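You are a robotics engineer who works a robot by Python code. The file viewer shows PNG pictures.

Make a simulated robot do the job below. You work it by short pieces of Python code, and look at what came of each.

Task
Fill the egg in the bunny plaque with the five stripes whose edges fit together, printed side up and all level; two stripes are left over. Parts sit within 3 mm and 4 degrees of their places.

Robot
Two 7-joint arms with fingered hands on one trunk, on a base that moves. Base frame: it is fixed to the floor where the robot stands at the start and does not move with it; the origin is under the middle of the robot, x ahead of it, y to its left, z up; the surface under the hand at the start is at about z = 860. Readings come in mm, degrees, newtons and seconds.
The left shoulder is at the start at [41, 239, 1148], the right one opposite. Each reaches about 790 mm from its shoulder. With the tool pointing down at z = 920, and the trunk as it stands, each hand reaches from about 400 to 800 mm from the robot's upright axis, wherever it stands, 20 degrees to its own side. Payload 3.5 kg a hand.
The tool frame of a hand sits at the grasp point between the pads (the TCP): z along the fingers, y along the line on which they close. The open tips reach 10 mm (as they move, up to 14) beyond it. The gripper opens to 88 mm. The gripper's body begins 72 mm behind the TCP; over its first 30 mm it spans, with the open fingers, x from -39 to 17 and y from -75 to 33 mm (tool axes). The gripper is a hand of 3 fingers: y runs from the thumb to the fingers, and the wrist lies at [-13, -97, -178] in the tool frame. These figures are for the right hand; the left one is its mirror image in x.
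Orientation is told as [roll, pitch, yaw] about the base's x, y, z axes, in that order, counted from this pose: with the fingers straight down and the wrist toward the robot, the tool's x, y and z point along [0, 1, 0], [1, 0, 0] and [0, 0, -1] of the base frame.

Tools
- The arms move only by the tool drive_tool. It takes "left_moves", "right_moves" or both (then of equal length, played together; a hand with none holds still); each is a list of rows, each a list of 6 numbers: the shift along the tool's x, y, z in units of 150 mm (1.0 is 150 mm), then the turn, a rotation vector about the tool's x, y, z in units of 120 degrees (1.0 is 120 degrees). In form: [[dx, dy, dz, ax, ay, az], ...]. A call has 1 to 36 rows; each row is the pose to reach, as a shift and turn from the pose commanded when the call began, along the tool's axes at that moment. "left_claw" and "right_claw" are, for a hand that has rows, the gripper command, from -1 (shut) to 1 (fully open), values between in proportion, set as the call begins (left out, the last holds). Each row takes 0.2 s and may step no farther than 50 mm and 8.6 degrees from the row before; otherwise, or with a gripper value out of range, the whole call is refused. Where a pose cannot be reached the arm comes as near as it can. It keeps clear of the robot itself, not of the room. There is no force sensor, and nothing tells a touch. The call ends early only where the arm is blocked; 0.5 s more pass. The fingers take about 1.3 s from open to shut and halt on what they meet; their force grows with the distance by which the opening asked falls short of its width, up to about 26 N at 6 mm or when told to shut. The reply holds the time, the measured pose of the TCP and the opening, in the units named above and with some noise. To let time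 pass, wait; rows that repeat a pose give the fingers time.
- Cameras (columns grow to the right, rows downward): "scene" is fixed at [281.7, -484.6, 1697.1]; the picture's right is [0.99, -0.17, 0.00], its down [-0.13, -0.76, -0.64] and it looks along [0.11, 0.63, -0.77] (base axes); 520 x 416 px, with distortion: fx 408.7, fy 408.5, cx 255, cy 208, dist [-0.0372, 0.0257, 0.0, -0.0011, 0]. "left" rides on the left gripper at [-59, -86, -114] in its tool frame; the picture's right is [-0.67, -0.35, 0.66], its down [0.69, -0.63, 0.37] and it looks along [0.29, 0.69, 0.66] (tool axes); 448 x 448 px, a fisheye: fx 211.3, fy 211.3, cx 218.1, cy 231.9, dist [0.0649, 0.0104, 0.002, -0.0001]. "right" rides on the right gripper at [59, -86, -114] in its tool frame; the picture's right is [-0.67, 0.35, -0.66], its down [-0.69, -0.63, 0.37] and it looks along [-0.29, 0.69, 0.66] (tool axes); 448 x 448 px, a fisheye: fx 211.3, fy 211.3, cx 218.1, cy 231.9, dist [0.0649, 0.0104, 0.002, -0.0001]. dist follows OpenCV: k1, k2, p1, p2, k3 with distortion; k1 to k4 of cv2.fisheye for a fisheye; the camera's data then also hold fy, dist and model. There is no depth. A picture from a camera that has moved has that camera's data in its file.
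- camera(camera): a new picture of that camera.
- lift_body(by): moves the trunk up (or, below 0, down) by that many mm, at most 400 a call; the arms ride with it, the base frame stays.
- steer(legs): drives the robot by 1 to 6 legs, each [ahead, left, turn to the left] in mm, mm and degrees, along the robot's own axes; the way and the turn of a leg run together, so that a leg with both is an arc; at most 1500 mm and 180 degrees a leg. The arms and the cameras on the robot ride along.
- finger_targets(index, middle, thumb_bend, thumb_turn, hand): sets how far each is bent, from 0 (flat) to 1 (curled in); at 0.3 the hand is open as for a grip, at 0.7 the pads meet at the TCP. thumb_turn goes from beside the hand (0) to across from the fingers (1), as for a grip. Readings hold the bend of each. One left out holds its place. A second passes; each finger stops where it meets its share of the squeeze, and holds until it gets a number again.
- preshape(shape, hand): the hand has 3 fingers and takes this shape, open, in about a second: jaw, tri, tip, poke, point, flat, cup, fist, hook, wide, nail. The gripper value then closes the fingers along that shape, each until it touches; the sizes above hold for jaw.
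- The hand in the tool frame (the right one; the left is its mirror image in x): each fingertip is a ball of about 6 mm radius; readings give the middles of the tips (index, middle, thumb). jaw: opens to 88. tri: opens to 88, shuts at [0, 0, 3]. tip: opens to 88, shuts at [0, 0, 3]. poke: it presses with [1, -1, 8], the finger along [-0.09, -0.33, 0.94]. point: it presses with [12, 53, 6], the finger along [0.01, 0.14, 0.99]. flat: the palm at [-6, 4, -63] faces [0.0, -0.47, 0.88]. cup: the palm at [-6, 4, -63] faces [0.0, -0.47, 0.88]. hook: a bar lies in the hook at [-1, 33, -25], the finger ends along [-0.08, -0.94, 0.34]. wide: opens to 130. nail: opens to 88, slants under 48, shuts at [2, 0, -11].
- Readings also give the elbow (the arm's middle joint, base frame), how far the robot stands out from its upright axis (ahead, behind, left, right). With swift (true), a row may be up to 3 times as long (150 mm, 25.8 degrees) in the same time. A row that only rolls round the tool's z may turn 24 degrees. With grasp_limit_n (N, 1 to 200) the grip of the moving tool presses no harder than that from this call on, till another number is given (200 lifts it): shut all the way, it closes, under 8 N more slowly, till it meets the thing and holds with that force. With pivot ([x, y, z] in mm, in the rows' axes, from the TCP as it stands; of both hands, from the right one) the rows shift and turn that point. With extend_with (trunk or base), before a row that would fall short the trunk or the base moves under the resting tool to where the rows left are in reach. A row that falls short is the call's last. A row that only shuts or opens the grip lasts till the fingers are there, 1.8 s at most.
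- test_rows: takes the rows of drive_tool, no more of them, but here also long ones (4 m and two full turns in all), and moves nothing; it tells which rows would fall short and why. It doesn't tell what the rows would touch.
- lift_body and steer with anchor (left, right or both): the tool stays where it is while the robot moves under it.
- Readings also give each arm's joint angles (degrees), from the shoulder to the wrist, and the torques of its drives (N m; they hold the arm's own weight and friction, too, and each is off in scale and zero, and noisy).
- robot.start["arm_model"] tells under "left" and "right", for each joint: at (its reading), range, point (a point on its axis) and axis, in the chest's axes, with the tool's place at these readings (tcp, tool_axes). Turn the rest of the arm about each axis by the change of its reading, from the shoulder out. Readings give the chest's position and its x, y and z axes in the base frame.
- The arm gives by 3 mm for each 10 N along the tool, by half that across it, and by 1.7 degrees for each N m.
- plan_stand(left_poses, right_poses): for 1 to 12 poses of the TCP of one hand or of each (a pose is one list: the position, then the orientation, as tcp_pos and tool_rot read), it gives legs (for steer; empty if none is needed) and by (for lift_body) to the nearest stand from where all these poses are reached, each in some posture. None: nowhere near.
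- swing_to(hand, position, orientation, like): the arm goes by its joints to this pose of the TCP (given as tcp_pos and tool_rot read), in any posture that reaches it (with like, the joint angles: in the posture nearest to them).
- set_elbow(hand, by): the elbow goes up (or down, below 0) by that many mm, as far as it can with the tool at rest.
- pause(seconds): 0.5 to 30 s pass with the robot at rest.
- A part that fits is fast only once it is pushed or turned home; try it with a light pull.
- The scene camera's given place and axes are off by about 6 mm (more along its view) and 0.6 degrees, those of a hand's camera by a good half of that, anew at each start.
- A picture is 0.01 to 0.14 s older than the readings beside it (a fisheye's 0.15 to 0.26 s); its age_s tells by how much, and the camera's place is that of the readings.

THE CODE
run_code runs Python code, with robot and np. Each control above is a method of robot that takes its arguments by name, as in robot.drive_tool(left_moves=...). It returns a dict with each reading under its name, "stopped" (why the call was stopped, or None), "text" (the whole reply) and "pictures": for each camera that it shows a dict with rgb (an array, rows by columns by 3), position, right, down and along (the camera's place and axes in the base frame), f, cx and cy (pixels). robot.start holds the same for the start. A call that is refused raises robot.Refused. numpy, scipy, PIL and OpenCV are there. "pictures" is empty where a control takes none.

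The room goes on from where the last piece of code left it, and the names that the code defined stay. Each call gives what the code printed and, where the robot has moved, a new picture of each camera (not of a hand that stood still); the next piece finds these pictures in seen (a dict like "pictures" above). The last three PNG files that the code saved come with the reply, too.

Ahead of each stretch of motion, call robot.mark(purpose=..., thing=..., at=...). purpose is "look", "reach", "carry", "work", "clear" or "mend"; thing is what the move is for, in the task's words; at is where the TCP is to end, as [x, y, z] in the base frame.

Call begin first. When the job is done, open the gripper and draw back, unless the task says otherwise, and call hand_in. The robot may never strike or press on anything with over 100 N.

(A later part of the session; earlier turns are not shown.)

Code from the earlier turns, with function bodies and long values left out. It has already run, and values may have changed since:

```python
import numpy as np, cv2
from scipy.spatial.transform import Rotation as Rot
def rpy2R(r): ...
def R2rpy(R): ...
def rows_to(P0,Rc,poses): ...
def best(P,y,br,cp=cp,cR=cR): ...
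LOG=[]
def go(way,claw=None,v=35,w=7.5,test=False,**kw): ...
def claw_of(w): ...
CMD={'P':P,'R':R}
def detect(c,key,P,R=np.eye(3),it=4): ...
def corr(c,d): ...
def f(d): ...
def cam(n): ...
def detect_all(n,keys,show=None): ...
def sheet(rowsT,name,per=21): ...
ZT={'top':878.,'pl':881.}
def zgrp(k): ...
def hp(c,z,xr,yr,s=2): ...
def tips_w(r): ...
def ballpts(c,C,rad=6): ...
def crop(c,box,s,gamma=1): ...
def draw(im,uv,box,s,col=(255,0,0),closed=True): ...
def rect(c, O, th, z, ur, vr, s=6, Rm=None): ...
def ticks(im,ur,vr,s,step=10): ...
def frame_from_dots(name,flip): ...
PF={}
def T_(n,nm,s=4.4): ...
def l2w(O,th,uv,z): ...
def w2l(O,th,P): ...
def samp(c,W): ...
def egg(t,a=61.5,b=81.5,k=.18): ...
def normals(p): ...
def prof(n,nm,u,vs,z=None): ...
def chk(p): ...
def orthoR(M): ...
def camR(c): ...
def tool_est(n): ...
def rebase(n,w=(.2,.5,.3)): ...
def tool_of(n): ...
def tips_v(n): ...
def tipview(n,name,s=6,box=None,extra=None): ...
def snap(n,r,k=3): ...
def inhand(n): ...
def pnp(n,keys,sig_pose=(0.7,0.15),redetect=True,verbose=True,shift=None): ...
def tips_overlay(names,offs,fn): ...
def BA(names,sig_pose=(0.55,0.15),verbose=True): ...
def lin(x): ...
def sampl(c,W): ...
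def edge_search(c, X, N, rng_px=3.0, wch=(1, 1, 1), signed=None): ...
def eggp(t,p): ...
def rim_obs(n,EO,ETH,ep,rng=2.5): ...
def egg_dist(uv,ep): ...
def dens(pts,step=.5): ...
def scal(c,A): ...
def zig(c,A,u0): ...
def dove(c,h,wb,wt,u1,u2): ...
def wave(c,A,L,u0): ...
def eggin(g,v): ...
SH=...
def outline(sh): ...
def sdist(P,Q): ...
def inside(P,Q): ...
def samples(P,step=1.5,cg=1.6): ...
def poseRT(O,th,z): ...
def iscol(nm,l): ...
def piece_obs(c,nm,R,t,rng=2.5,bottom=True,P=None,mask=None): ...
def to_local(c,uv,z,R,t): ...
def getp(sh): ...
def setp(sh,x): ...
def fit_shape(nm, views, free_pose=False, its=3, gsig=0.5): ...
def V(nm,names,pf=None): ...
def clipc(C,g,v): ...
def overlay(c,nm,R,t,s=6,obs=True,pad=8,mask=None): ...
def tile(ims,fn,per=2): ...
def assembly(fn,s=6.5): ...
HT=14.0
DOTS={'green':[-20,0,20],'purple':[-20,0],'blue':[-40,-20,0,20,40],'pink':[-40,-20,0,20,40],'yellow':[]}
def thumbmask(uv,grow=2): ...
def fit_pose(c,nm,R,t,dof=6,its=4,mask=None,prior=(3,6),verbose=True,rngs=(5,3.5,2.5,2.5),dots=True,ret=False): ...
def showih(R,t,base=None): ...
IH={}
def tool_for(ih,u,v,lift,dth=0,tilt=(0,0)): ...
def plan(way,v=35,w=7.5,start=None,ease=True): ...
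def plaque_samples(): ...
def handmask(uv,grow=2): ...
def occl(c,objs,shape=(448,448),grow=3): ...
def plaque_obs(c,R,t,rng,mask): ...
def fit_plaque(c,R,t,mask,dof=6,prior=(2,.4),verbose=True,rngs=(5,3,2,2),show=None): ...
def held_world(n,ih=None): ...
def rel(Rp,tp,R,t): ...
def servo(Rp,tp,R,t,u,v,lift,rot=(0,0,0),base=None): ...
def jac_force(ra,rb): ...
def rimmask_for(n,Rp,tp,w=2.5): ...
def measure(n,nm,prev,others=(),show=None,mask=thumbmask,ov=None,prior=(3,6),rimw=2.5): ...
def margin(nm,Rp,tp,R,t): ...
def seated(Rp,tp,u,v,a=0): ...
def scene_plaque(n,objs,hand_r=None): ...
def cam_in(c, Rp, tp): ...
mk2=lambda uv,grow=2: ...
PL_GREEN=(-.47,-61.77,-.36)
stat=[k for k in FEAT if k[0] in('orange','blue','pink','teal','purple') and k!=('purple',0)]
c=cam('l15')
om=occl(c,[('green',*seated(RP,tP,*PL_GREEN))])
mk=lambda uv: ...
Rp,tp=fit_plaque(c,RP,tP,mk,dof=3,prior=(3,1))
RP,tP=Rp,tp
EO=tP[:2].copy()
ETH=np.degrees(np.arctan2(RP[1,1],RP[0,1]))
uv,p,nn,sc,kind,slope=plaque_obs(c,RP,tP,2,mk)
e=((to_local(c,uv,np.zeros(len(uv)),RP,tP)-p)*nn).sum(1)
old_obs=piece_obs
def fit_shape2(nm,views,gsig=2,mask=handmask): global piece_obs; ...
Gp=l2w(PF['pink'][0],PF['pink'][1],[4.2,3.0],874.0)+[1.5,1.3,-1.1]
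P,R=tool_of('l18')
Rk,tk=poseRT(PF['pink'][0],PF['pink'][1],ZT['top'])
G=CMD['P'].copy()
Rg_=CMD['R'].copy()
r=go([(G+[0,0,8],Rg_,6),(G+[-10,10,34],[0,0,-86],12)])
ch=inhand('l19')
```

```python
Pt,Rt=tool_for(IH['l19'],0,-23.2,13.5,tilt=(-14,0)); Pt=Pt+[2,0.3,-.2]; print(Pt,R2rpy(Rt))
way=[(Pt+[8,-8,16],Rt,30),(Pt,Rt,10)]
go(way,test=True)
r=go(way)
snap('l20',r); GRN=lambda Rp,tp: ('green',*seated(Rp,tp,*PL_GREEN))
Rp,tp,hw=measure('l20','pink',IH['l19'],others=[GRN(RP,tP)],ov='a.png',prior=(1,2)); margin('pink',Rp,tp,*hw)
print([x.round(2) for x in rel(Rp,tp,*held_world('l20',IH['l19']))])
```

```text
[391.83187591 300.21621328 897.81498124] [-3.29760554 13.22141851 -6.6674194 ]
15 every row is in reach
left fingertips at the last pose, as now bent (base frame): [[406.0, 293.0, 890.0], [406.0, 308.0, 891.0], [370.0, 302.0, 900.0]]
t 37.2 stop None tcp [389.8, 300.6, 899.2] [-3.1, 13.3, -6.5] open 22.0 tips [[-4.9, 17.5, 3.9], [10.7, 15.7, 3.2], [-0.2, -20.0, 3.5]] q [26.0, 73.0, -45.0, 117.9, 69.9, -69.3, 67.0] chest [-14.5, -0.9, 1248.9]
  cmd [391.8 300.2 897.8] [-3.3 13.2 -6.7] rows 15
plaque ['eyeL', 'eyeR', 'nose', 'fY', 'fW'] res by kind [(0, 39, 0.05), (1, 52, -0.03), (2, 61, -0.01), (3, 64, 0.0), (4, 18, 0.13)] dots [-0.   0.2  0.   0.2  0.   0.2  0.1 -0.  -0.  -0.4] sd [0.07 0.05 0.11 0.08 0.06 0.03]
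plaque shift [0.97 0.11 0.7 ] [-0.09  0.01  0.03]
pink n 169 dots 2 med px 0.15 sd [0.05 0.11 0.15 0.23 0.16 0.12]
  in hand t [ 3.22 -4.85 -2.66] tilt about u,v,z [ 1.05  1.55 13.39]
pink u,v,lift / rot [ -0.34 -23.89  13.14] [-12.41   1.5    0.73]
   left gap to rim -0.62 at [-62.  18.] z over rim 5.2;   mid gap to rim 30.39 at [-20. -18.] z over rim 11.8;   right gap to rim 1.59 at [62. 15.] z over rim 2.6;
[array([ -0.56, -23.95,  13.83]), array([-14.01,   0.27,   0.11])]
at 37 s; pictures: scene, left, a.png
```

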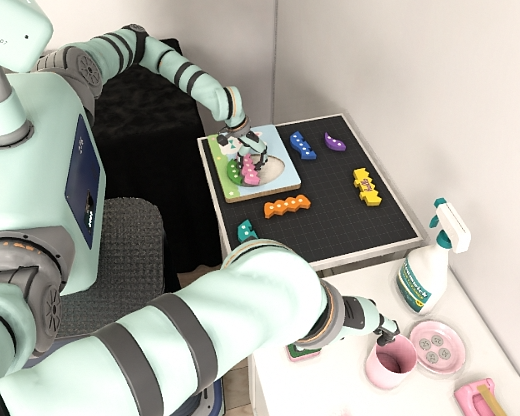

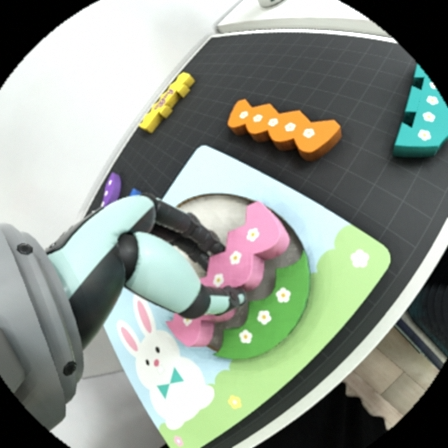

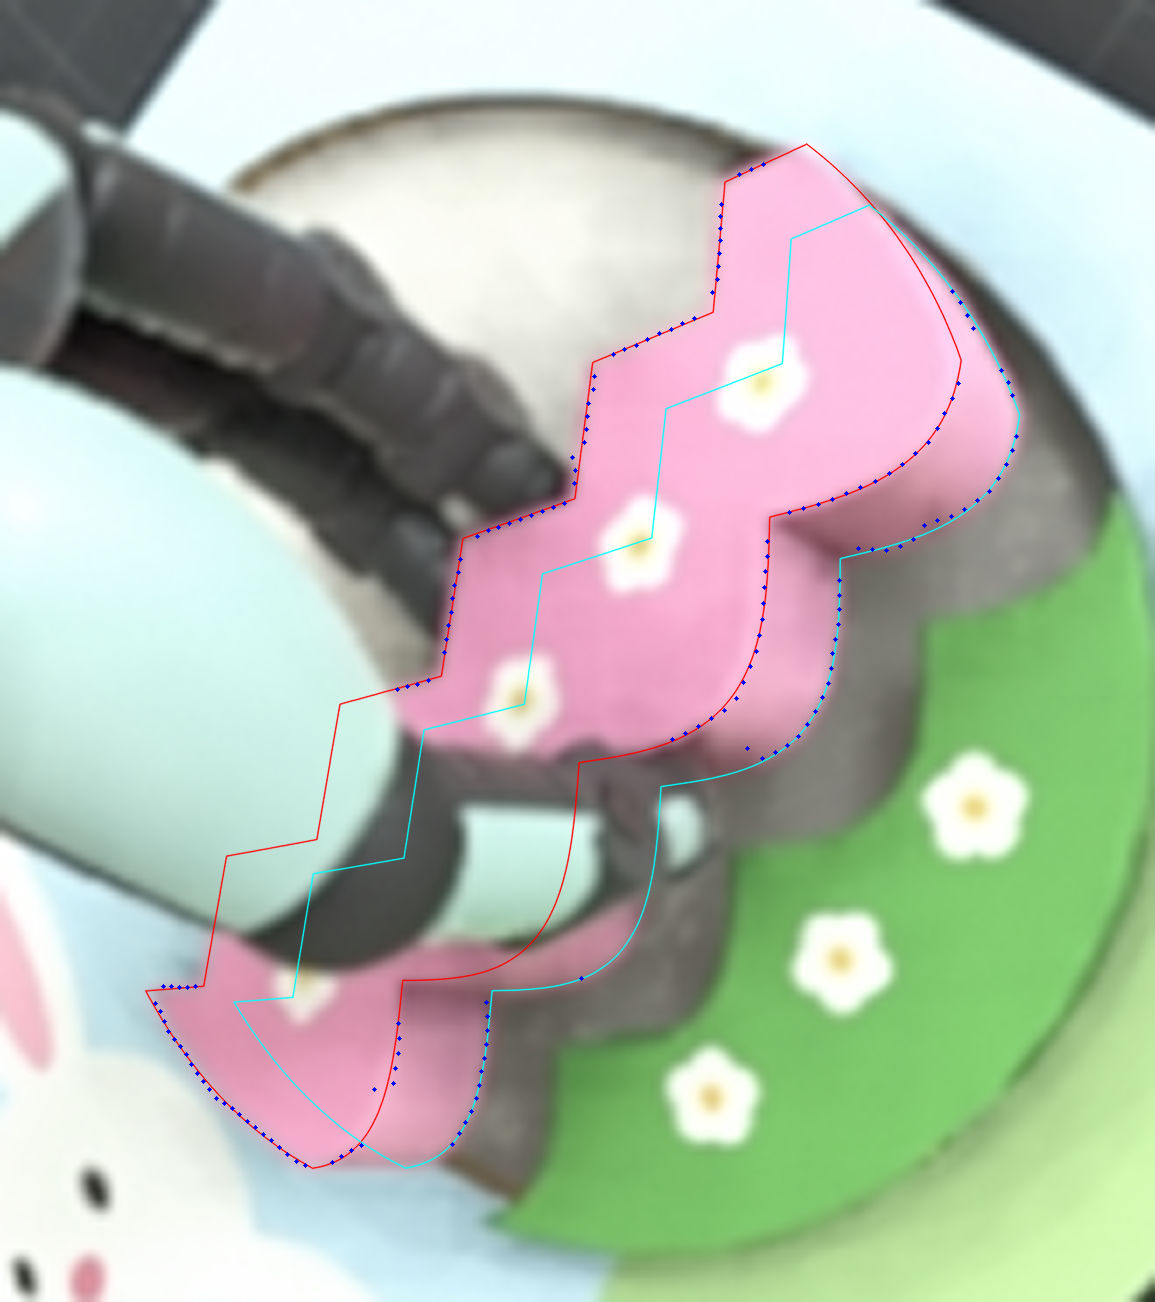

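```python
r=go([(CMD['P']+RP@np.array([1.0,0.3,-1.8]),CMD['R'],2)])
snap('l21',r)
Rp,tp,hw=measure('l21','pink',IH['l20'],others=[GRN(RP,tP)],prior=(1,2)); margin('pink',Rp,tp,*hw)
h2=held_world('l21',IH['l19']); print([x.round(2) for x in rel(Rp,tp,*h2)]); margin('pink',Rp,tp,*h2)
Rg,tg=fit_pose(cam('l21'),'green',*seated(Rp,tp,*PL_GREEN),dof=3,mask=lambda uv,grow=2: handmask(uv,grow)|occl(cam('l21'),[('pink',*hw)])(uv)); print([x.round(2) for x in rel(Rp,tp,Rg,tg)])
```

```text
t 38.1 stop None tcp [390.1, 298.2, 896.3] [-3.1, 13.3, -6.5] open 22.0 tips [[-4.9, 17.5, 3.9], [10.7, 15.7, 3.2], [-0.2, -20.0, 3.5]] q [26.2, 72.6, -45.2, 117.5, 69.7, -69.5, 67.1] chest [-14.4, -0.8, 1248.9]
  cmd [392.2 299.3 896. ] [-3.3 13.2 -6.7] rows 3
plaque ['eyeL', 'eyeR', 'nose', 'fY', 'fW'] res by kind [(0, 42, 0.0), (1, 52, -0.02), (2, 61, -0.02), (3, 63, 0.01), (4, 18, 0.17)] dots [-0.   0.1  0.1  0.3  0.   0.2  0.1 -0.  -0.1 -0.4] sd [0.07 0.05 0.11 0.07 0.06 0.03]
plaque shift [ 0.56 -1.69 -0.81] [-0.12  0.02  0.04]
pink n 172 dots 2 med px 0.16 sd [0.05 0.11 0.15 0.23 0.16 0.11]
  in hand t [ 3.25 -4.79 -2.57] tilt about u,v,z [ 1.16  1.57 13.41]
pink u,v,lift / rot [  0.15 -23.19  11.85] [-12.3    1.54   0.74]
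   left gap to rim -0.17 at [-62.  18.] z over rim 4.0;   mid gap to rim 31.26 at [-20. -18.] z over rim 10.5;   right gap to rim 1.11 at [62. 15.] z over rim 1.3;
[array([ -0.04, -23.29,  12.64]), array([-14.  ,   0.29,   0.11])]
   left gap to rim 0.14 at [-62.  18.] z over rim 3.0;   mid gap to rim 30.99 at [-20. -18.] z over rim 11.4;   right gap to rim 0.8 at [62. 15.] z over rim 3.2;
green n 88 dots 3 med px 0.36 sd [0.09 0.05 0.1 ]
[array([ -0.52, -62.1 ,  -0.  ]), array([ 0.  , -0.  , -1.06])]
at 38 s; pictures: scene
```

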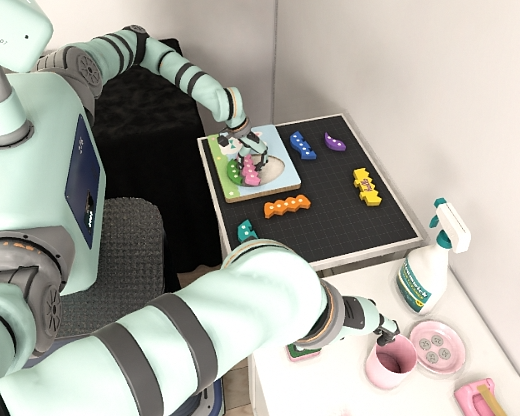

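```python
P0_=CMD['P'].copy()
r=go([(P0_+RP@np.array([0.5,0,-1.]),CMD['R'],1.5),(P0_+RP@np.array([0.5,0,-5.8]),CMD['R'],2)])
snap('l22',r)
Rp,tp,hw=measure('l22','pink',IH['l21'],others=[GRN(RP,tP)],prior=(1,2),ov='a.png'); margin('pink',Rp,tp,*hw); jac_force(LOG[-2],LOG[-1])
```

```text
t 39.7 stop None tcp [391.4, 299.2, 889.6] [-3.1, 13.3, -6.5] open 24.0 tips [[-5.3, 17.5, 3.5], [8.7, 16.6, 2.9], [0.8, -20.9, 1.6]] q [25.9, 71.7, -45.6, 116.8, 68.6, -69.1, 66.9] chest [-14.5, -0.7, 1248.9]
  cmd [392.3 298.8 890.2] [-3.3 13.2 -6.7] rows 6
plaque ['eyeL', 'eyeR', 'nose', 'fY', 'fW'] res by kind [(0, 41, -0.04), (1, 48, -0.03), (2, 61, -0.02), (3, 59, 0.01), (4, 17, 0.11)] dots [-0.   0.1 -0.   0.2  0.   0.1  0.  -0.1 -0.  -0.4] sd [0.06 0.05 0.1  0.07 0.06 0.03]
plaque shift [ 0.76  0.42 -0.84] [-0.11  0.04  0.03]
pink n 165 dots 2 med px 0.17 sd [0.05 0.12 0.16 0.23 0.16 0.12]
  in hand t [ 3.89 -4.33 -2.64] tilt about u,v,z [ 0.31  0.96 11.54]
pink u,v,lift / rot [  1.07 -21.77   5.14] [-13.18   0.8   -1.05]
   left gap to rim 1.31 at [-62.  18.] z over rim -3.9;   mid gap to rim 31.61 at [ 20. -18.] z over rim 3.3;   right gap to rim -0.43 at [62. 15.] z over rim -4.6;
dtau [-1.   -0.72  0.02  0.42  0.12  0.19 -0.03] Jz [ 0.35  0.1   0.32  0.13 -0.02  0.04  0.01] F [-0.8 -1.1 -0.8]
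at 40 s; pictures: scene, left, a.png
```

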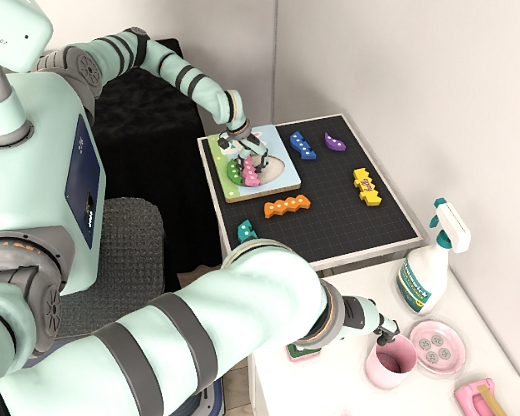

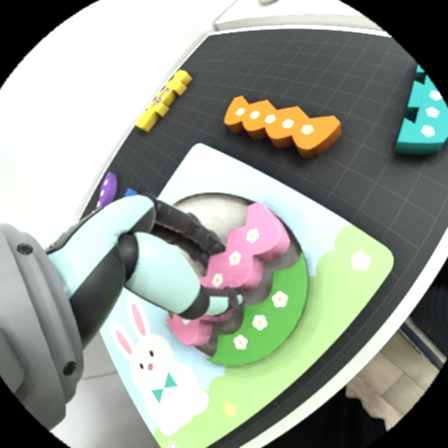

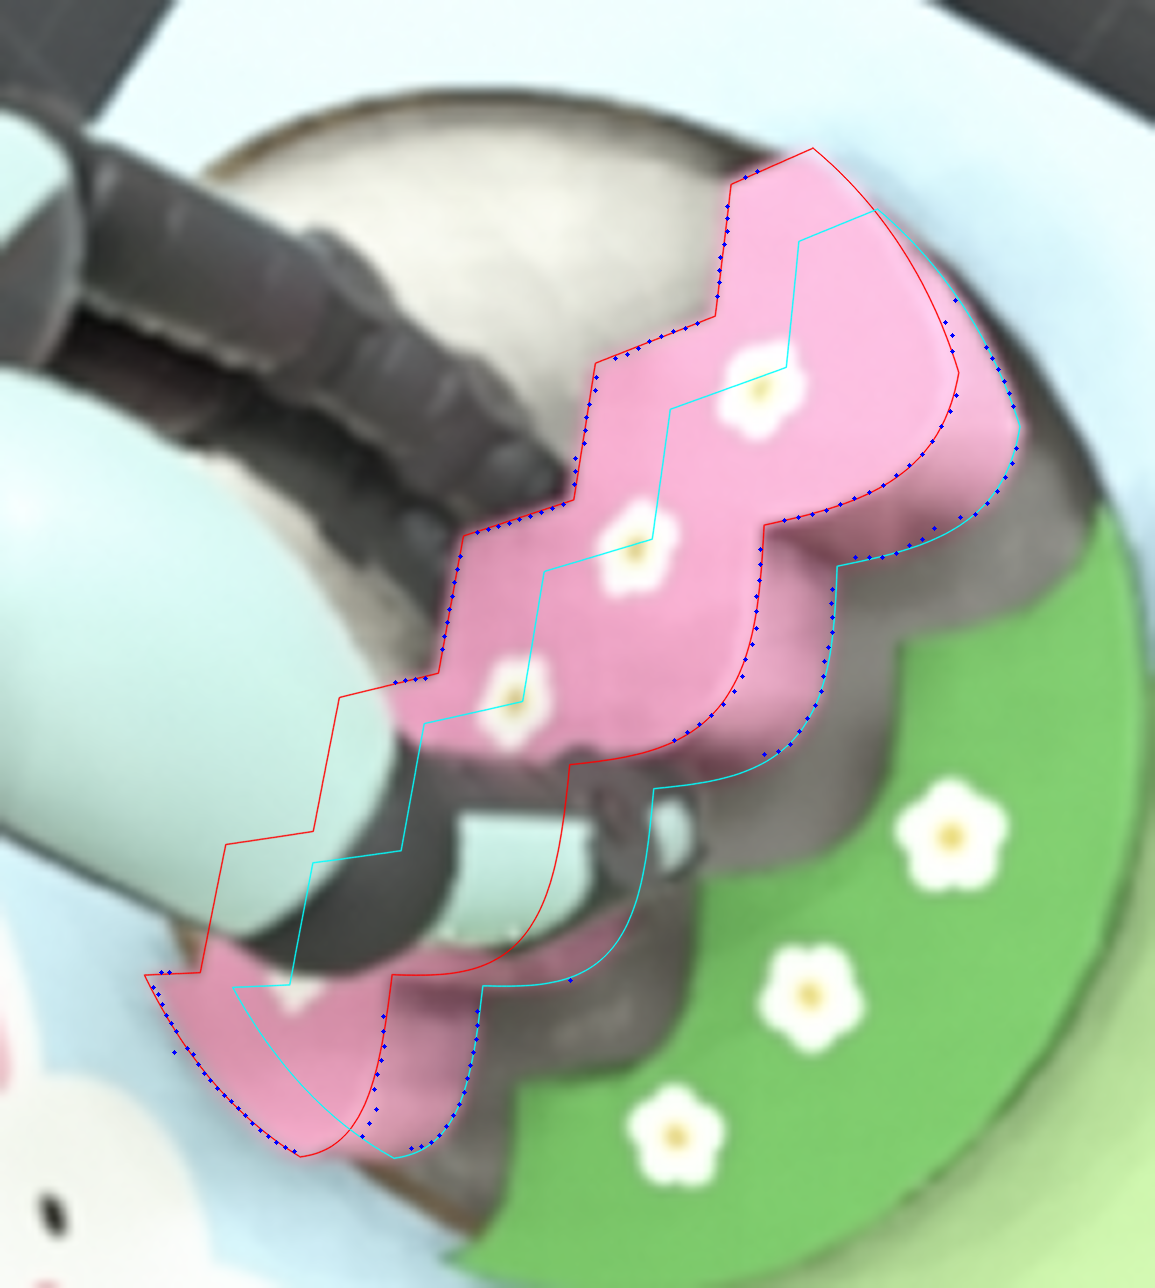

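```python
r=go([(CMD['P']+RP@np.array([-.3,0.6,0]),CMD['R'])],claw=claw_of(33))
snap('l23',r)
def locate(n,objs,verbose=True,dofs=(3,6),img=None,prior=(3,6)):
    # objs: {name:(u,v,a)} guesses in the plaque's frame
    c=cam(n); om=occl(c,[(nm,*seated(RP,tP,*g)) for nm,g in objs.items()],grow=5); Rp,tp=fit_plaque(c,RP,tP,lambda uv: om(uv)|handmask(uv),prior=(3,.4),verbose=verbose)
    print('plaque shift',(tp-tP).round(2),np.degrees(Rot.from_matrix(Rp@RP.T).as_rotvec()).round(2))
    rm=rimmask_for(n,Rp,tp); out={}; ims=[]
    for nm,g in objs.items():
        mk2=lambda uv,grow=2: handmask(uv,grow if grow==2 else 3)|(rm(uv) if grow==2 else False)
        for dof in dofs:
            R,t=fit_pose(c,nm,*seated(Rp,tp,*g),dof=dof,mask=mk2,verbose=verbose,prior=prior); q=rel(Rp,tp,R,t); print('  ',nm,dof,q[0].round(2),q[1].round(2))
            if dof==3: out[nm]=(q[0][0],q[0][1],q[1][2]); g=out[nm]; ims.append(overlay(c,nm,R,t,5,mask=mk2,pad=12))
    if img: tile(ims,img)
    return Rp,tp,out
Rp,tp,LOC=locate('l23',{'pink':(0.5,-24,0),'green':(-.5,-62,-1)},img='a.png'); print(((tips_v('l23')-tp)@Rp).round(1))
```

```text
t 41.1 stop None tcp [391.3, 298.1, 889.2] [-3.1, 13.3, -6.5] open 32.4 tips [[-4.3, 21.2, 4.1], [8.8, 21.0, 3.9], [1.0, -24.5, 2.0]] q [25.9, 71.7, -45.5, 116.6, 68.8, -69.0, 66.7] chest [-14.3, -1.0, 1248.9]
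  cmd [392.9 299.1 890.2] [-3.3 13.2 -6.7] rows 1
plaque ['eyeL', 'eyeR', 'nose', 'fY', 'fW'] res by kind [(0, 37, -0.05), (1, 49, -0.03), (2, 61, -0.02), (3, 58, 0.02), (4, 17, 0.08)] dots [ 0.   0.1  0.   0.2 -0.   0.2  0.  -0.  -0.  -0.4] sd [0.07 0.05 0.1  0.07 0.06 0.04]
plaque shift [-0.52 -0.34 -1.14] [-0.11  0.03 -0.03]
pink n 103 dots 2 med px 0.22 sd [0.08 0.06 0.07]
   pink 3 [  0.52 -23.16  -0.  ] [-0.   -0.   -0.66]
pink n 107 dots 2 med px 0.12 sd [0.07 0.11 0.24 0.33 0.2  0.09]
   pink 6 [  0.81 -23.53   0.98] [-0.19 -0.07 -0.71]
green n 71 dots 3 med px 0.19 sd [0.06 0.04 0.09]
   green 3 [ -0.77 -62.19   0.  ] [ 0.    0.   -0.77]
green n 72 dots 3 med px 0.17 sd [0.14 0.13 0.47 1.42 0.47 0.17]
   green 6 [ -0.27 -62.72   2.03] [-2.8   0.75 -0.22]
[[ 14.8   0.4   1.1]
 [  2.    3.    0.7]
 [ -0.2 -41.4  13.4]]
at 41 s; pictures: scene, left, a.png
```

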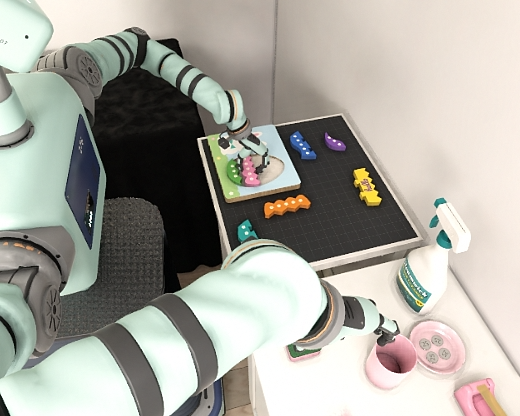

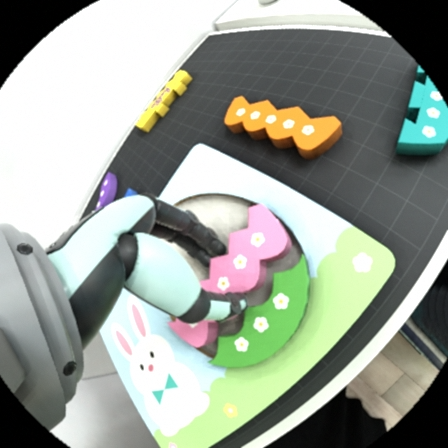

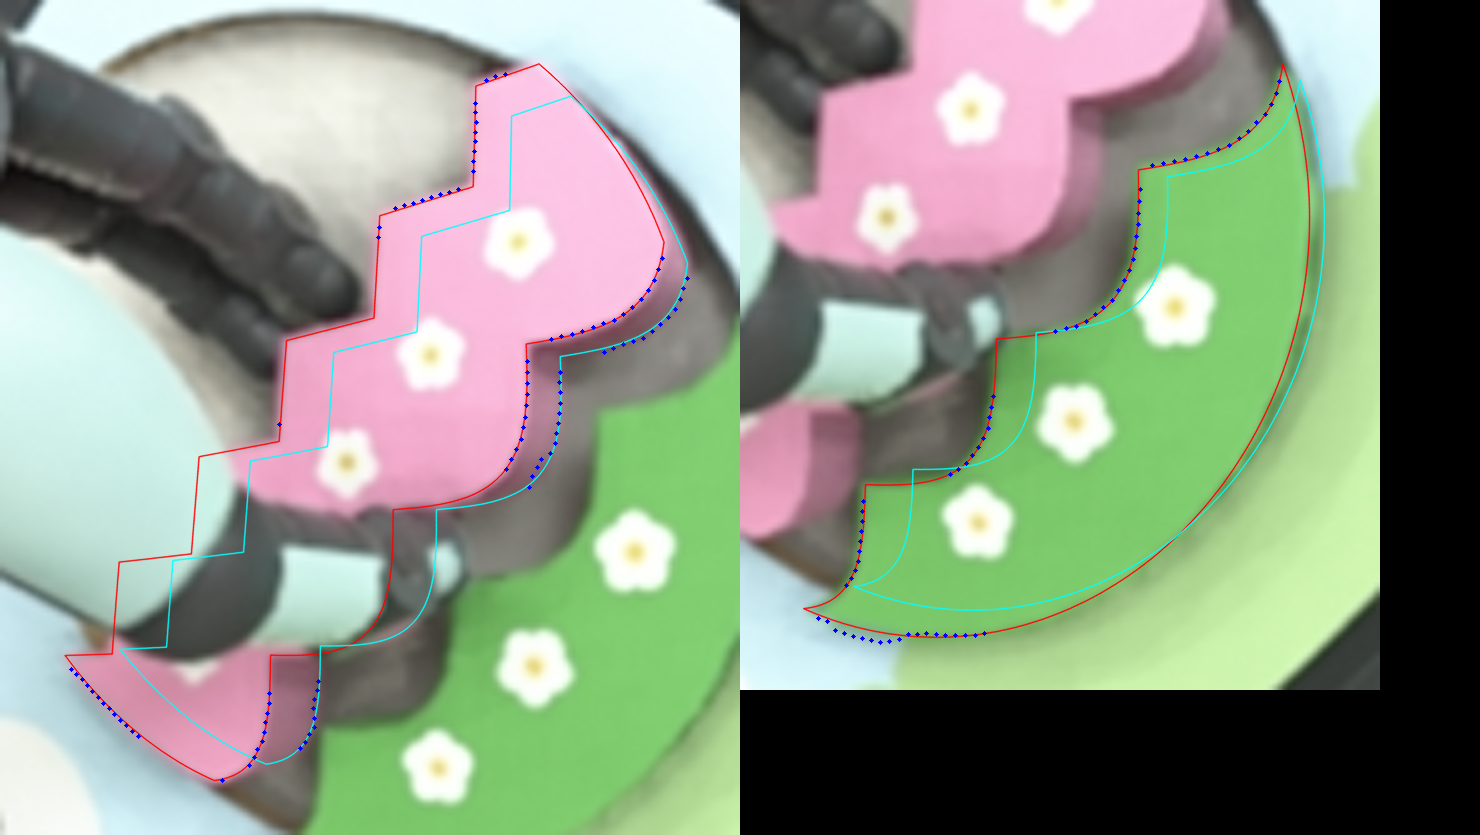

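```python
DEP=5.
def tool_for(ih,u,v,lift,dth=0,tilt=(0,0)):
    Rp=RP@Rot.from_euler('z',dth,degrees=True).as_matrix()@Rot.from_euler('xy',tilt,degrees=True).as_matrix(); tp=tP+RP@np.array([u,v,HT-DEP+lift])
    Rt=Rp@ih[0].T; return tp-Rt@ih[1],Rt
def rel(Rp,tp,R,t):
    q=Rp.T@(t-tp); return np.r_[q[:2],q[2]+DEP-HT],np.degrees(Rot.from_matrix(Rp.T@R).as_rotvec())
def servo(Rp,tp,R,t,u,v,lift,rot=(0,0,0),base=None):
    Rd=Rp@Rot.from_rotvec(np.radians(rot)).as_matrix(); td=tp+Rp@np.array([u,v,lift-DEP+HT])
    Pc,Rc=base or (CMD['P'],CMD['R']); dR=Rd@R.T
    return td+dR@(Pc-t),dR@Rc
def seated(Rp,tp,u,v,a=0): return Rp@Rot.from_euler('z',a,degrees=True).as_matrix(),tp+Rp@np.array([u,v,HT-DEP])
P0_=CMD['P'].copy(); P2=P0_+RP@np.array([-1.8,-16.5,4.5])
robot.mark(purpose='work',thing='pink stripe',at=list(P2.round(0)))
r=go([(P0_+RP@np.array([-.5,-1,4.5]),CMD['R'],4),(P2,CMD['R'],5)])
snap('l24',r)
Rp,tp,LOC=locate('l24',{'pink':(0,-36,0),'green':(-.5,-62.4,-.7)},img='a.png',verbose=False); print(((tips_v('l24')-tp)@Rp).round(1)); jac_force(LOG[-2],LOG[-1])
```

```text
t 43.0 stop None tcp [374.8, 298.7, 894.1] [-3.1, 13.3, -6.5] open 32.2 tips [[-4.3, 21.2, 4.1], [8.8, 21.0, 3.9], [1.3, -23.7, 2.5]] q [23.8, 74.1, -44.9, 120.3, 67.8, -68.6, 68.6] chest [-14.4, -0.9, 1248.9]
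  cmd [376.3 299.1 894.7] [-3.3 13.2 -6.7] rows 7
plaque shift [-5.66 -0.88 -0.59] [-0.09  0.02 -1.3 ]
   pink 3 [ -1.13 -31.76  -0.  ] [-0.    0.   -4.11]
   pink 6 [ -1.12 -31.82  -0.01] [-0.78 -0.07 -4.05]
   green 3 [ -0.58 -62.28  -0.  ] [-0.    0.    0.08]
   green 6 [  0.73 -62.53   2.31] [-4.14  1.17  1.2 ]
[[ 12.8 -10.5   5.4]
 [ -0.1  -8.2   5. ]
 [ -1.4 -51.9  17. ]]
dtau [-0.04 -0.13  0.31 -0.02 -0.17  0.06  0.02] Jz [ 0.33  0.1   0.31  0.13 -0.02  0.04  0.01] F [ 0.6 -0.2 -0.2]
at 43 s; pictures: scene, left, a.png
```

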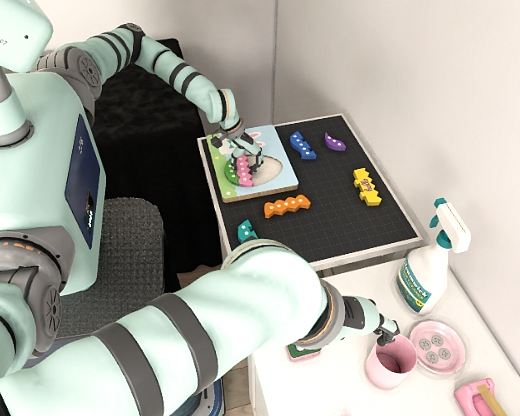

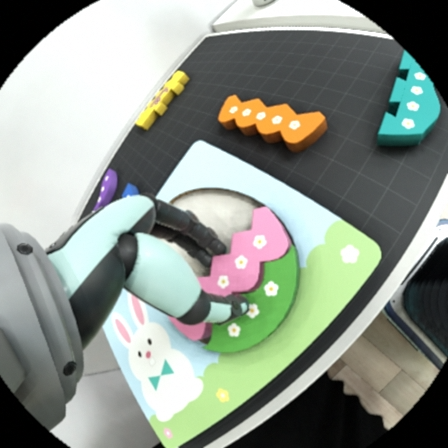

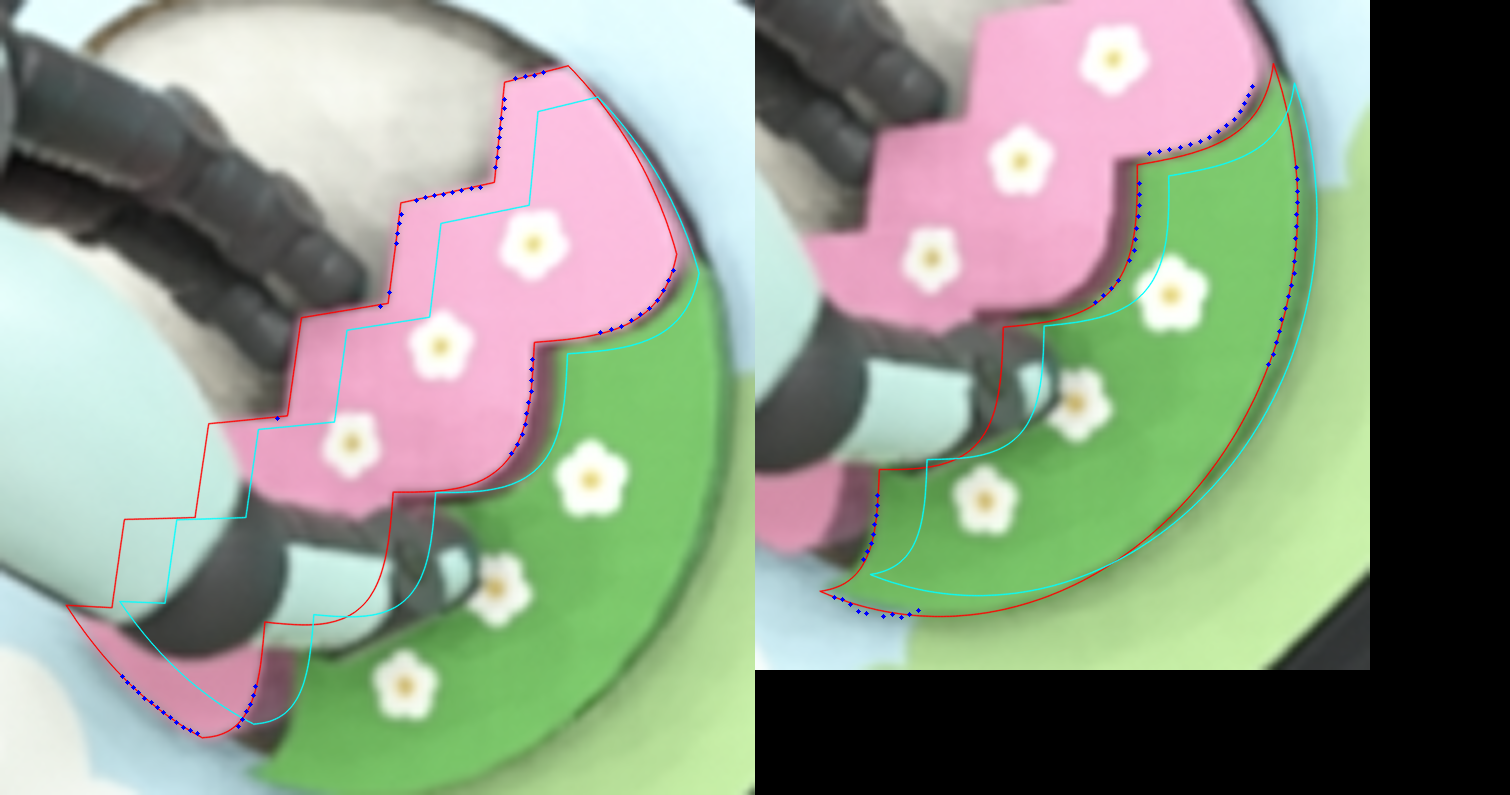

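```python
def set_plaque(Rp,tp):
    global RP,tP,EO,ETH
    ETH=np.degrees(np.arctan2(Rp[1,1],Rp[0,1])); EO=tp[:2].copy(); RP,tP=poseRT(EO,ETH,ZT['pl'])
mid=((tips_v('l24')-tp)@Rp)[:2].mean(0); set_plaque(Rp,tp)
P0_=CMD['P'].copy(); W=lambda u,v,dz=0: P0_+RP@np.array([u-mid[0],v-mid[1],dz])
robot.mark(purpose='mend',thing='pink stripe',at=list(W(-41.5,-13).round(0)))
r=go([(W(4,2.5,.8),CMD['R'],8),(W(-39,4,.8),CMD['R'],16),(W(-41.3,-3,0),CMD['R'],6),(W(-41.6,-12.5,0),CMD['R'],4)])
snap('l25',r)
Rp,tp,LOC=locate('l25',{'pink':(0,-35.5,-1),'green':(-.5,-62.3,0)},img='a.png',verbose=False,dofs=(3,)); print(((tips_v('l25')-tp)@Rp).round(1))
```

```text
t 45.2 stop None tcp [367.9, 345.9, 895.4] [-3.1, 13.2, -6.5] open 32.9 tips [[-4.6, 21.7, 3.9], [9.1, 22.7, 4.1], [-0.3, -22.4, 2.4]] q [19.2, 81.1, -42.6, 118.0, 70.5, -58.9, 59.5] chest [-14.7, -0.7, 1248.9]
  cmd [368.9 346.6 894.7] [-3.3 13.2 -6.7] rows 10
plaque shift [-1.04  0.84  0.16] [-0.14  0.   -0.01]
   pink 3 [ -0.06 -34.03   0.  ] [-0.    0.   -1.58]
   green 3 [  0.17 -61.69   0.  ] [0.   0.   1.37]
[[-33.6 -11.9   6. ]
 [-46.8  -8.4   4.9]
 [-46.4 -52.8  17.3]]
at 45 s; pictures: scene, left, a.png
```

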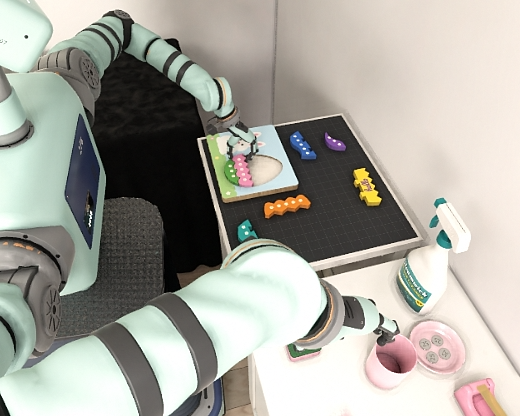

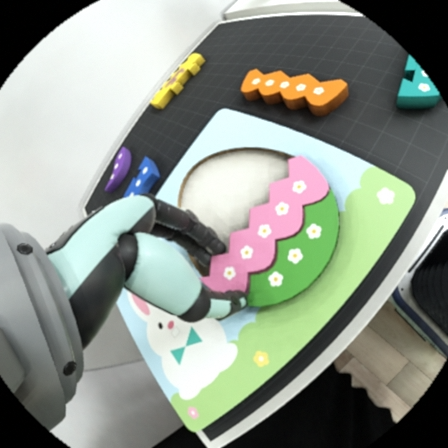

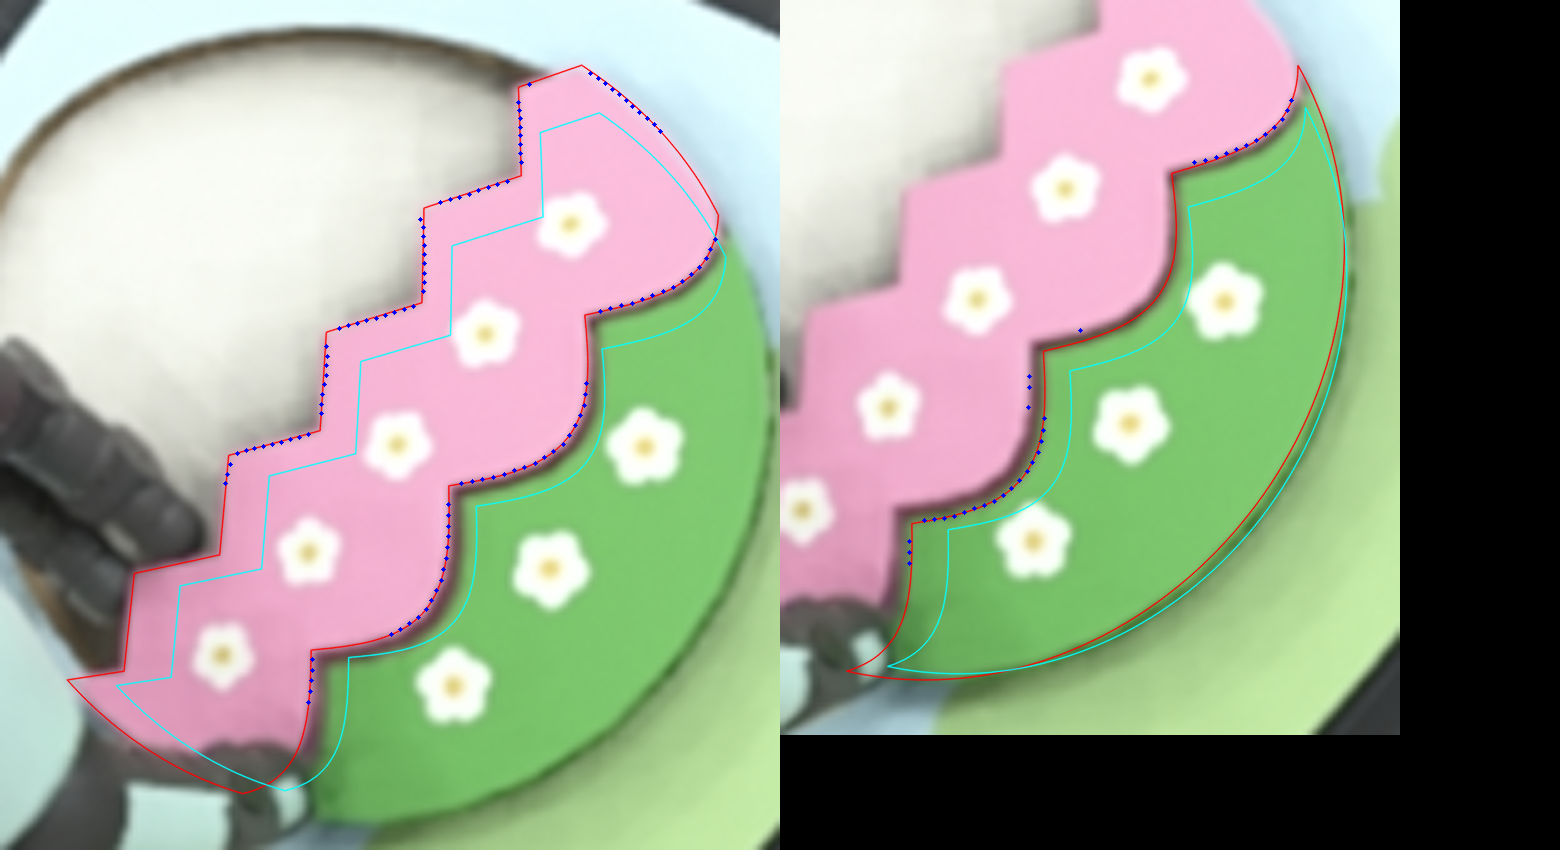

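```python
r=go([(CMD['P']+RP@np.array([-.6,-4.0,-.3]),CMD['R'],3)])
snap('l26',r)
def locate_dots(n,nm,g,Rp,tp):
    c=cam_in(cam(n),Rp,tp) if n[0]=='l' else cam_in(cam(n),Rp,tp); R,t=seated(np.eye(3),np.zeros(3),*g); U=[];Q=[]
    for u in DOTS[nm]:
        d=detect(c,(nm,1),t+R[:,0]*u)
        if d and (55 if n[0]=='s' else 64)<d[2]<92 and (n[0]=='s' or not handmask(d[0][None],3)[0]): U.append(u); Q.append(d[1][:2])
    if len(U)<2: return None
    co=np.linalg.lstsq(np.c_[np.ones(len(U)),U],np.array(Q),rcond=None)[0]
    return np.r_[co[0],np.degrees(np.arctan2(co[1,1],co[1,0]))].round(2),'scale',np.linalg.norm(co[1]).round(4),len(U)
Rp,tp,LOC=locate('l26',{'pink':(0,-35.5,0),'green':(-.5,-62.3,0)},img='a.png',verbose=False,dofs=(3,)); print(((tips_v('l26')-tp)@Rp).round(1))
for nm in LOC: print(nm,locate_dots('l26',nm,LOC[nm],Rp,tp))
```

```text
t 45.9 stop None tcp [363.2, 348.2, 894.6] [-3.1, 13.2, -6.6] open 32.7 tips [[-4.6, 22.7, 4.1], [9.1, 22.7, 4.1], [-0.3, -22.4, 2.4]] q [18.4, 81.8, -42.5, 118.8, 69.9, -58.5, 59.9] chest [-14.6, -0.8, 1248.9]
  cmd [364.9 346.8 894.4] [-3.3 13.2 -6.7] rows 3
plaque shift [-0.86  2.83  0.07] [-0.11  0.01 -0.12]
   pink 3 [  0.35 -36.28   0.  ] [-0.   0.   1.1]
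   green 3 [  1.   -61.58  -0.  ] [-0.   0.   1.1]
[[-33.7 -15.8   4.9]
 [-47.2 -13.2   4.2]
 [-46.7 -57.6  16.6]]
pink (array([  0.24, -36.13,   1.11]), 'scale', np.float64(0.9986), 5)
green (array([  0.54, -62.33,   0.98]), 'scale', np.float64(0.9978), 3)
at 46 s; pictures: scene, left, a.png
```

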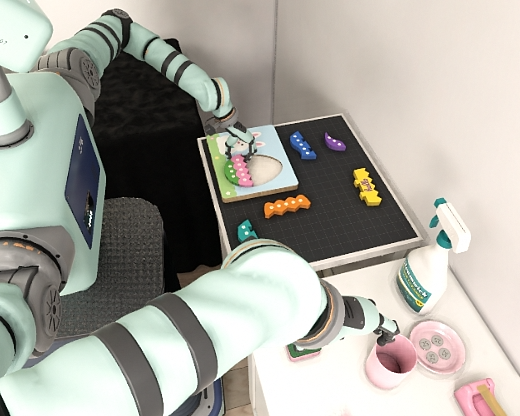

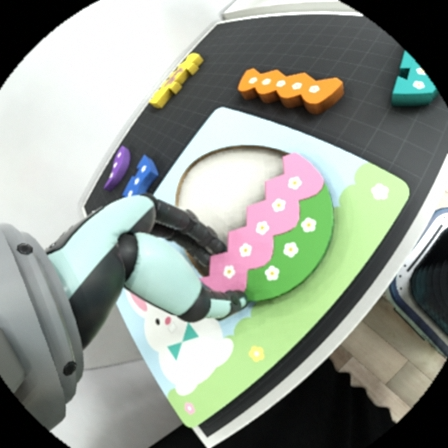

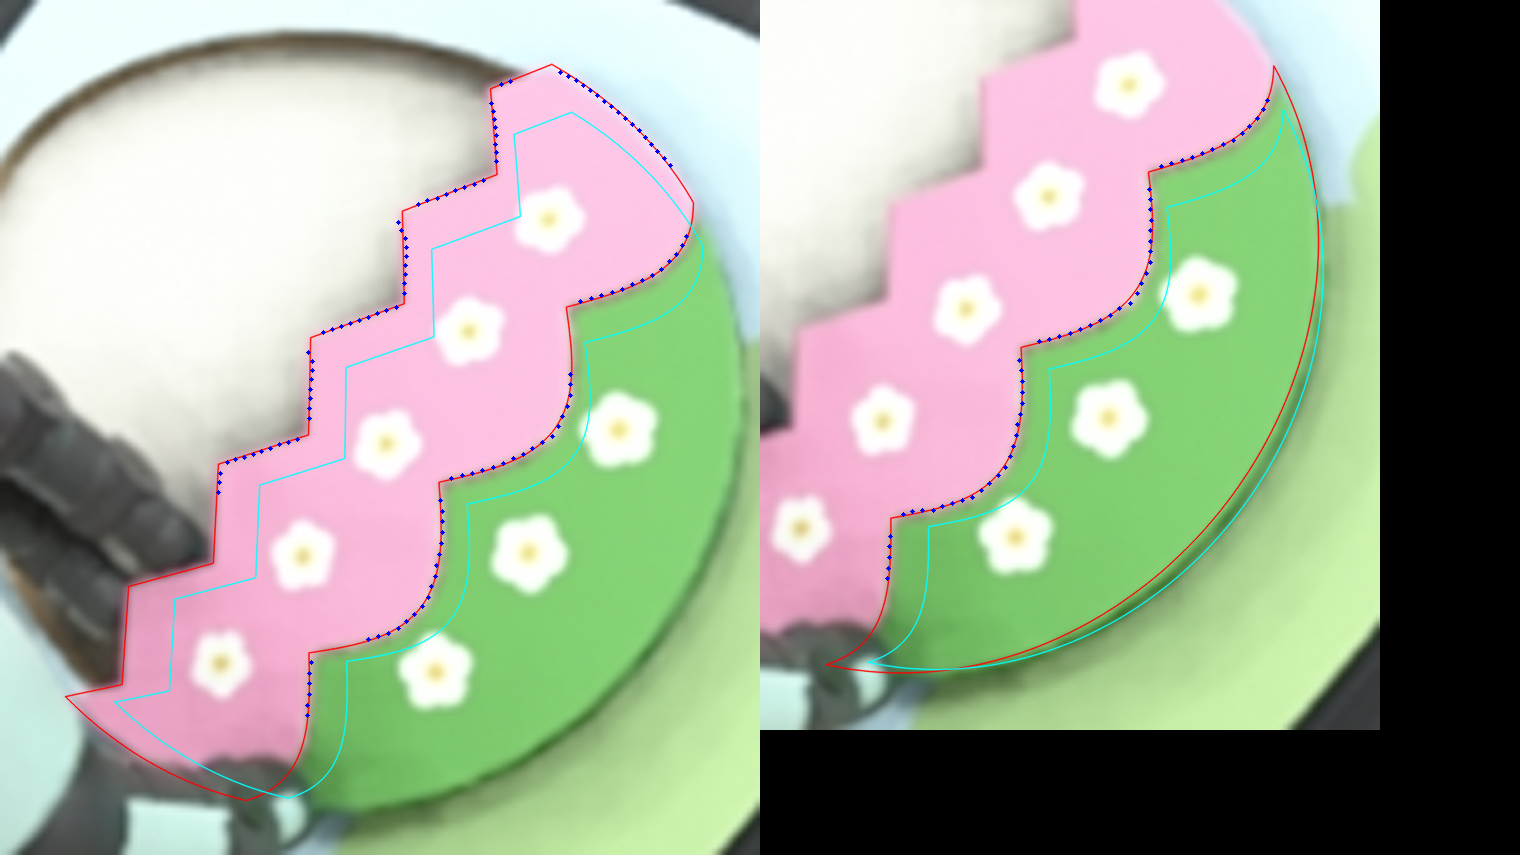

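```python
mid=((tips_v('l26')-tp)@Rp)[:2].mean(0); P0_=CMD['P'].copy(); W=lambda u,v,dz=0: P0_+RP@np.array([u-mid[0],v-mid[1],dz])
robot.mark(purpose='work',thing='pink stripe',at=list(W(30.4,-15).round(0)))
r=go([(W(-38,-3.5,.8),CMD['R'],8),(W(29,-2.5,.8),CMD['R'],20),(W(30.4,-9,0),CMD['R'],6),(W(30.4,-15.2,0),CMD['R'],3)])
snap('l27',r)
Rp,tp,LOC=locate('l27',{'pink':(0,-36.5,0),'green':(0,-62.3,0)},img='a.png',verbose=False,dofs=(3,)); print(((tips_v('l27')-tp)@Rp).round(1))
for nm in LOC: print(nm,locate_dots('l27',nm,LOC[nm],Rp,tp))
```

```text
t 48.4 stop None tcp [367.6, 275.5, 895.0] [-3.1, 13.2, -6.6] open 34.3 tips [[-4.8, 22.5, 2.7], [8.5, 22.6, 3.0], [-0.3, -22.4, 2.4]] q [24.8, 71.4, -46.1, 123.0, 65.9, -73.1, 74.0] chest [-14.3, -1.1, 1248.9]
  cmd [370.4 276.2 894.4] [-3.3 13.2 -6.7] rows 10
plaque shift [-2.5   0.68  0.16] [-0.09 -0.07 -0.4 ]
   pink 3 [  0.26 -36.58   0.  ] [-0.   -0.    0.53]
   green 3 [  0.9  -62.15  -0.  ] [ 0.   -0.    0.53]
[[ 37.  -15.3   6.5]
 [ 24.  -12.9   5.5]
 [ 24.1 -57.3  16.9]]
pink (array([  0.12, -36.55,   0.61]), 'scale', np.float64(1.0017), 2)
green None
at 48 s; pictures: scene, left, a.png
```

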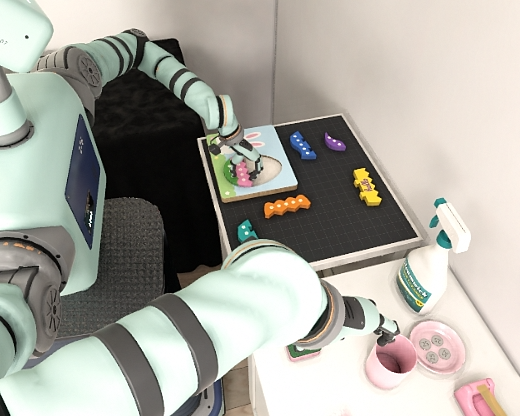

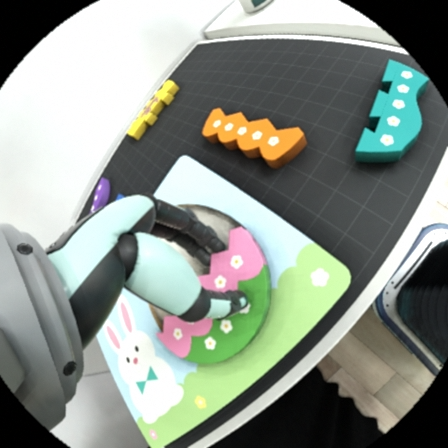

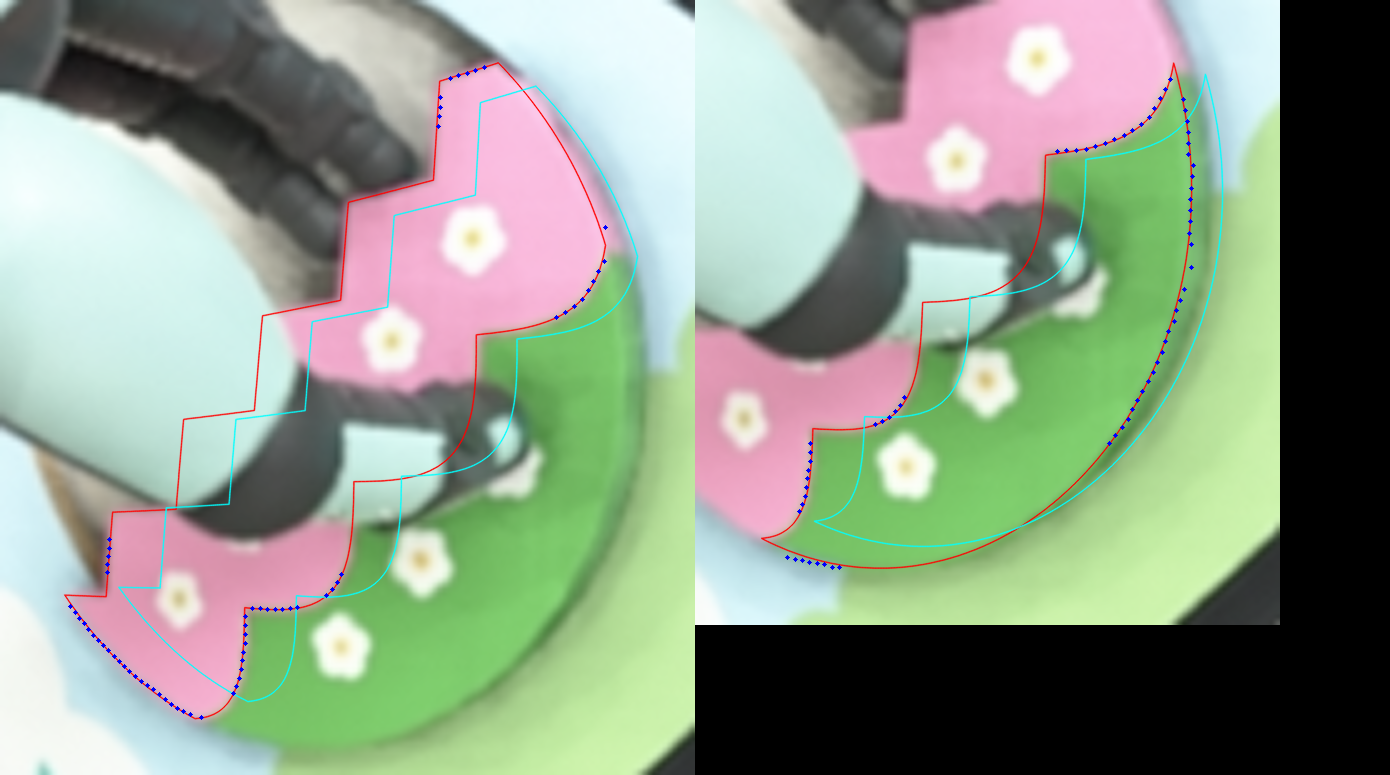

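```python
set_plaque(Rp,tp); print(EO,ETH)
PLACED={'green':(0.4,-62.3,.5),'pink':(0.15,-36.55,.55)}
def tst(poses):
    r_=robot.test_rows(left_moves=rows_to(CMD['P'],CMD['R'],[(np.array(P,float),rpy2R(o) if np.ndim(o)==1 else o) for P,o in poses])); print(r_['text'].split('\n')[0])
def arc(Pa,ya,Pb,yb,n=8,z=915,k=1.6):
    Pa=np.array(Pa,float); Pb=np.array(Pb,float); out=[]
    for i in range(1,n+1):
        P=Pa+(Pb-Pa)*min(1,k*i/n); P[2]=z; out.append((P,[0,0,ya+(yb-ya)*i/n]))
    return out+[(Pb,[0,0,yb])]
up_=[(CMD['P']+[5,0,25],[0,0,0])]
tst(up_+[((655,385,905),[0,0,55]),((655,385,873),[0,0,55])]+arc((655,385,873),55,(465,315,890),-151))
tst(up_+[((560,380,905),[0,0,14]),((560,380,873),[0,0,14])]+arc((560,380,873),14,(430,320,890),-175))
tst(up_+[((690,200,905),[0,0,0]),((690,200,873),[0,0,0])]+arc((690,200,873),0,(400,313,895),-175))
cp=np.array(r['chest position']); cR=np.array(r['chest axes']).T
for P,y in [((655,385,873),55),((690,200,873),0),((465,315,890),-151),((465,315,915),-120),((430,320,890),-175),((400,313,895),-175)]:
    print(P,y,best(P,y,'A',cp,cR))
```

```text
[400.91011113 306.30212692] 4.615700195916776
every row is in reach
every row is in reach
every row is in reach
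(655, 385, 873) 55 margin 13 q3 [30, 0, -30, -50, -70, -85, -100, -115, -130] best [ 70.  27. -85.  16.  78. -60.  92.]
(690, 200, 873) 0 margin 17 q3 [30, 0, -30, -50, -70, -85, -100, -115, -130] best [ 72.  19. -85.  19.  92. -37.  32.]
(465, 315, 890) -151 margin 20 q3 [-30, -50, -70, -85] best [  55.   42.  -50.   48.  143. -136.  -87.]
(465, 315, 915) -120 margin 27 q3 [0, -30, -50, -70, -85] best [  44.   46.  -30.   61.  137. -126.  -63.]
(430, 320, 890) -175 margin 18 q3 [-50, -70, -85, -100, -115] best [  60.   50.  -70.   64.  146. -130. -103.]
(400, 313, 895) -175 margin 18 q3 [-50, -70, -85, -100, -115] best [  57.   55.  -70.   76.  145. -126.  -99.]
at 48 s; pictures: scene
```

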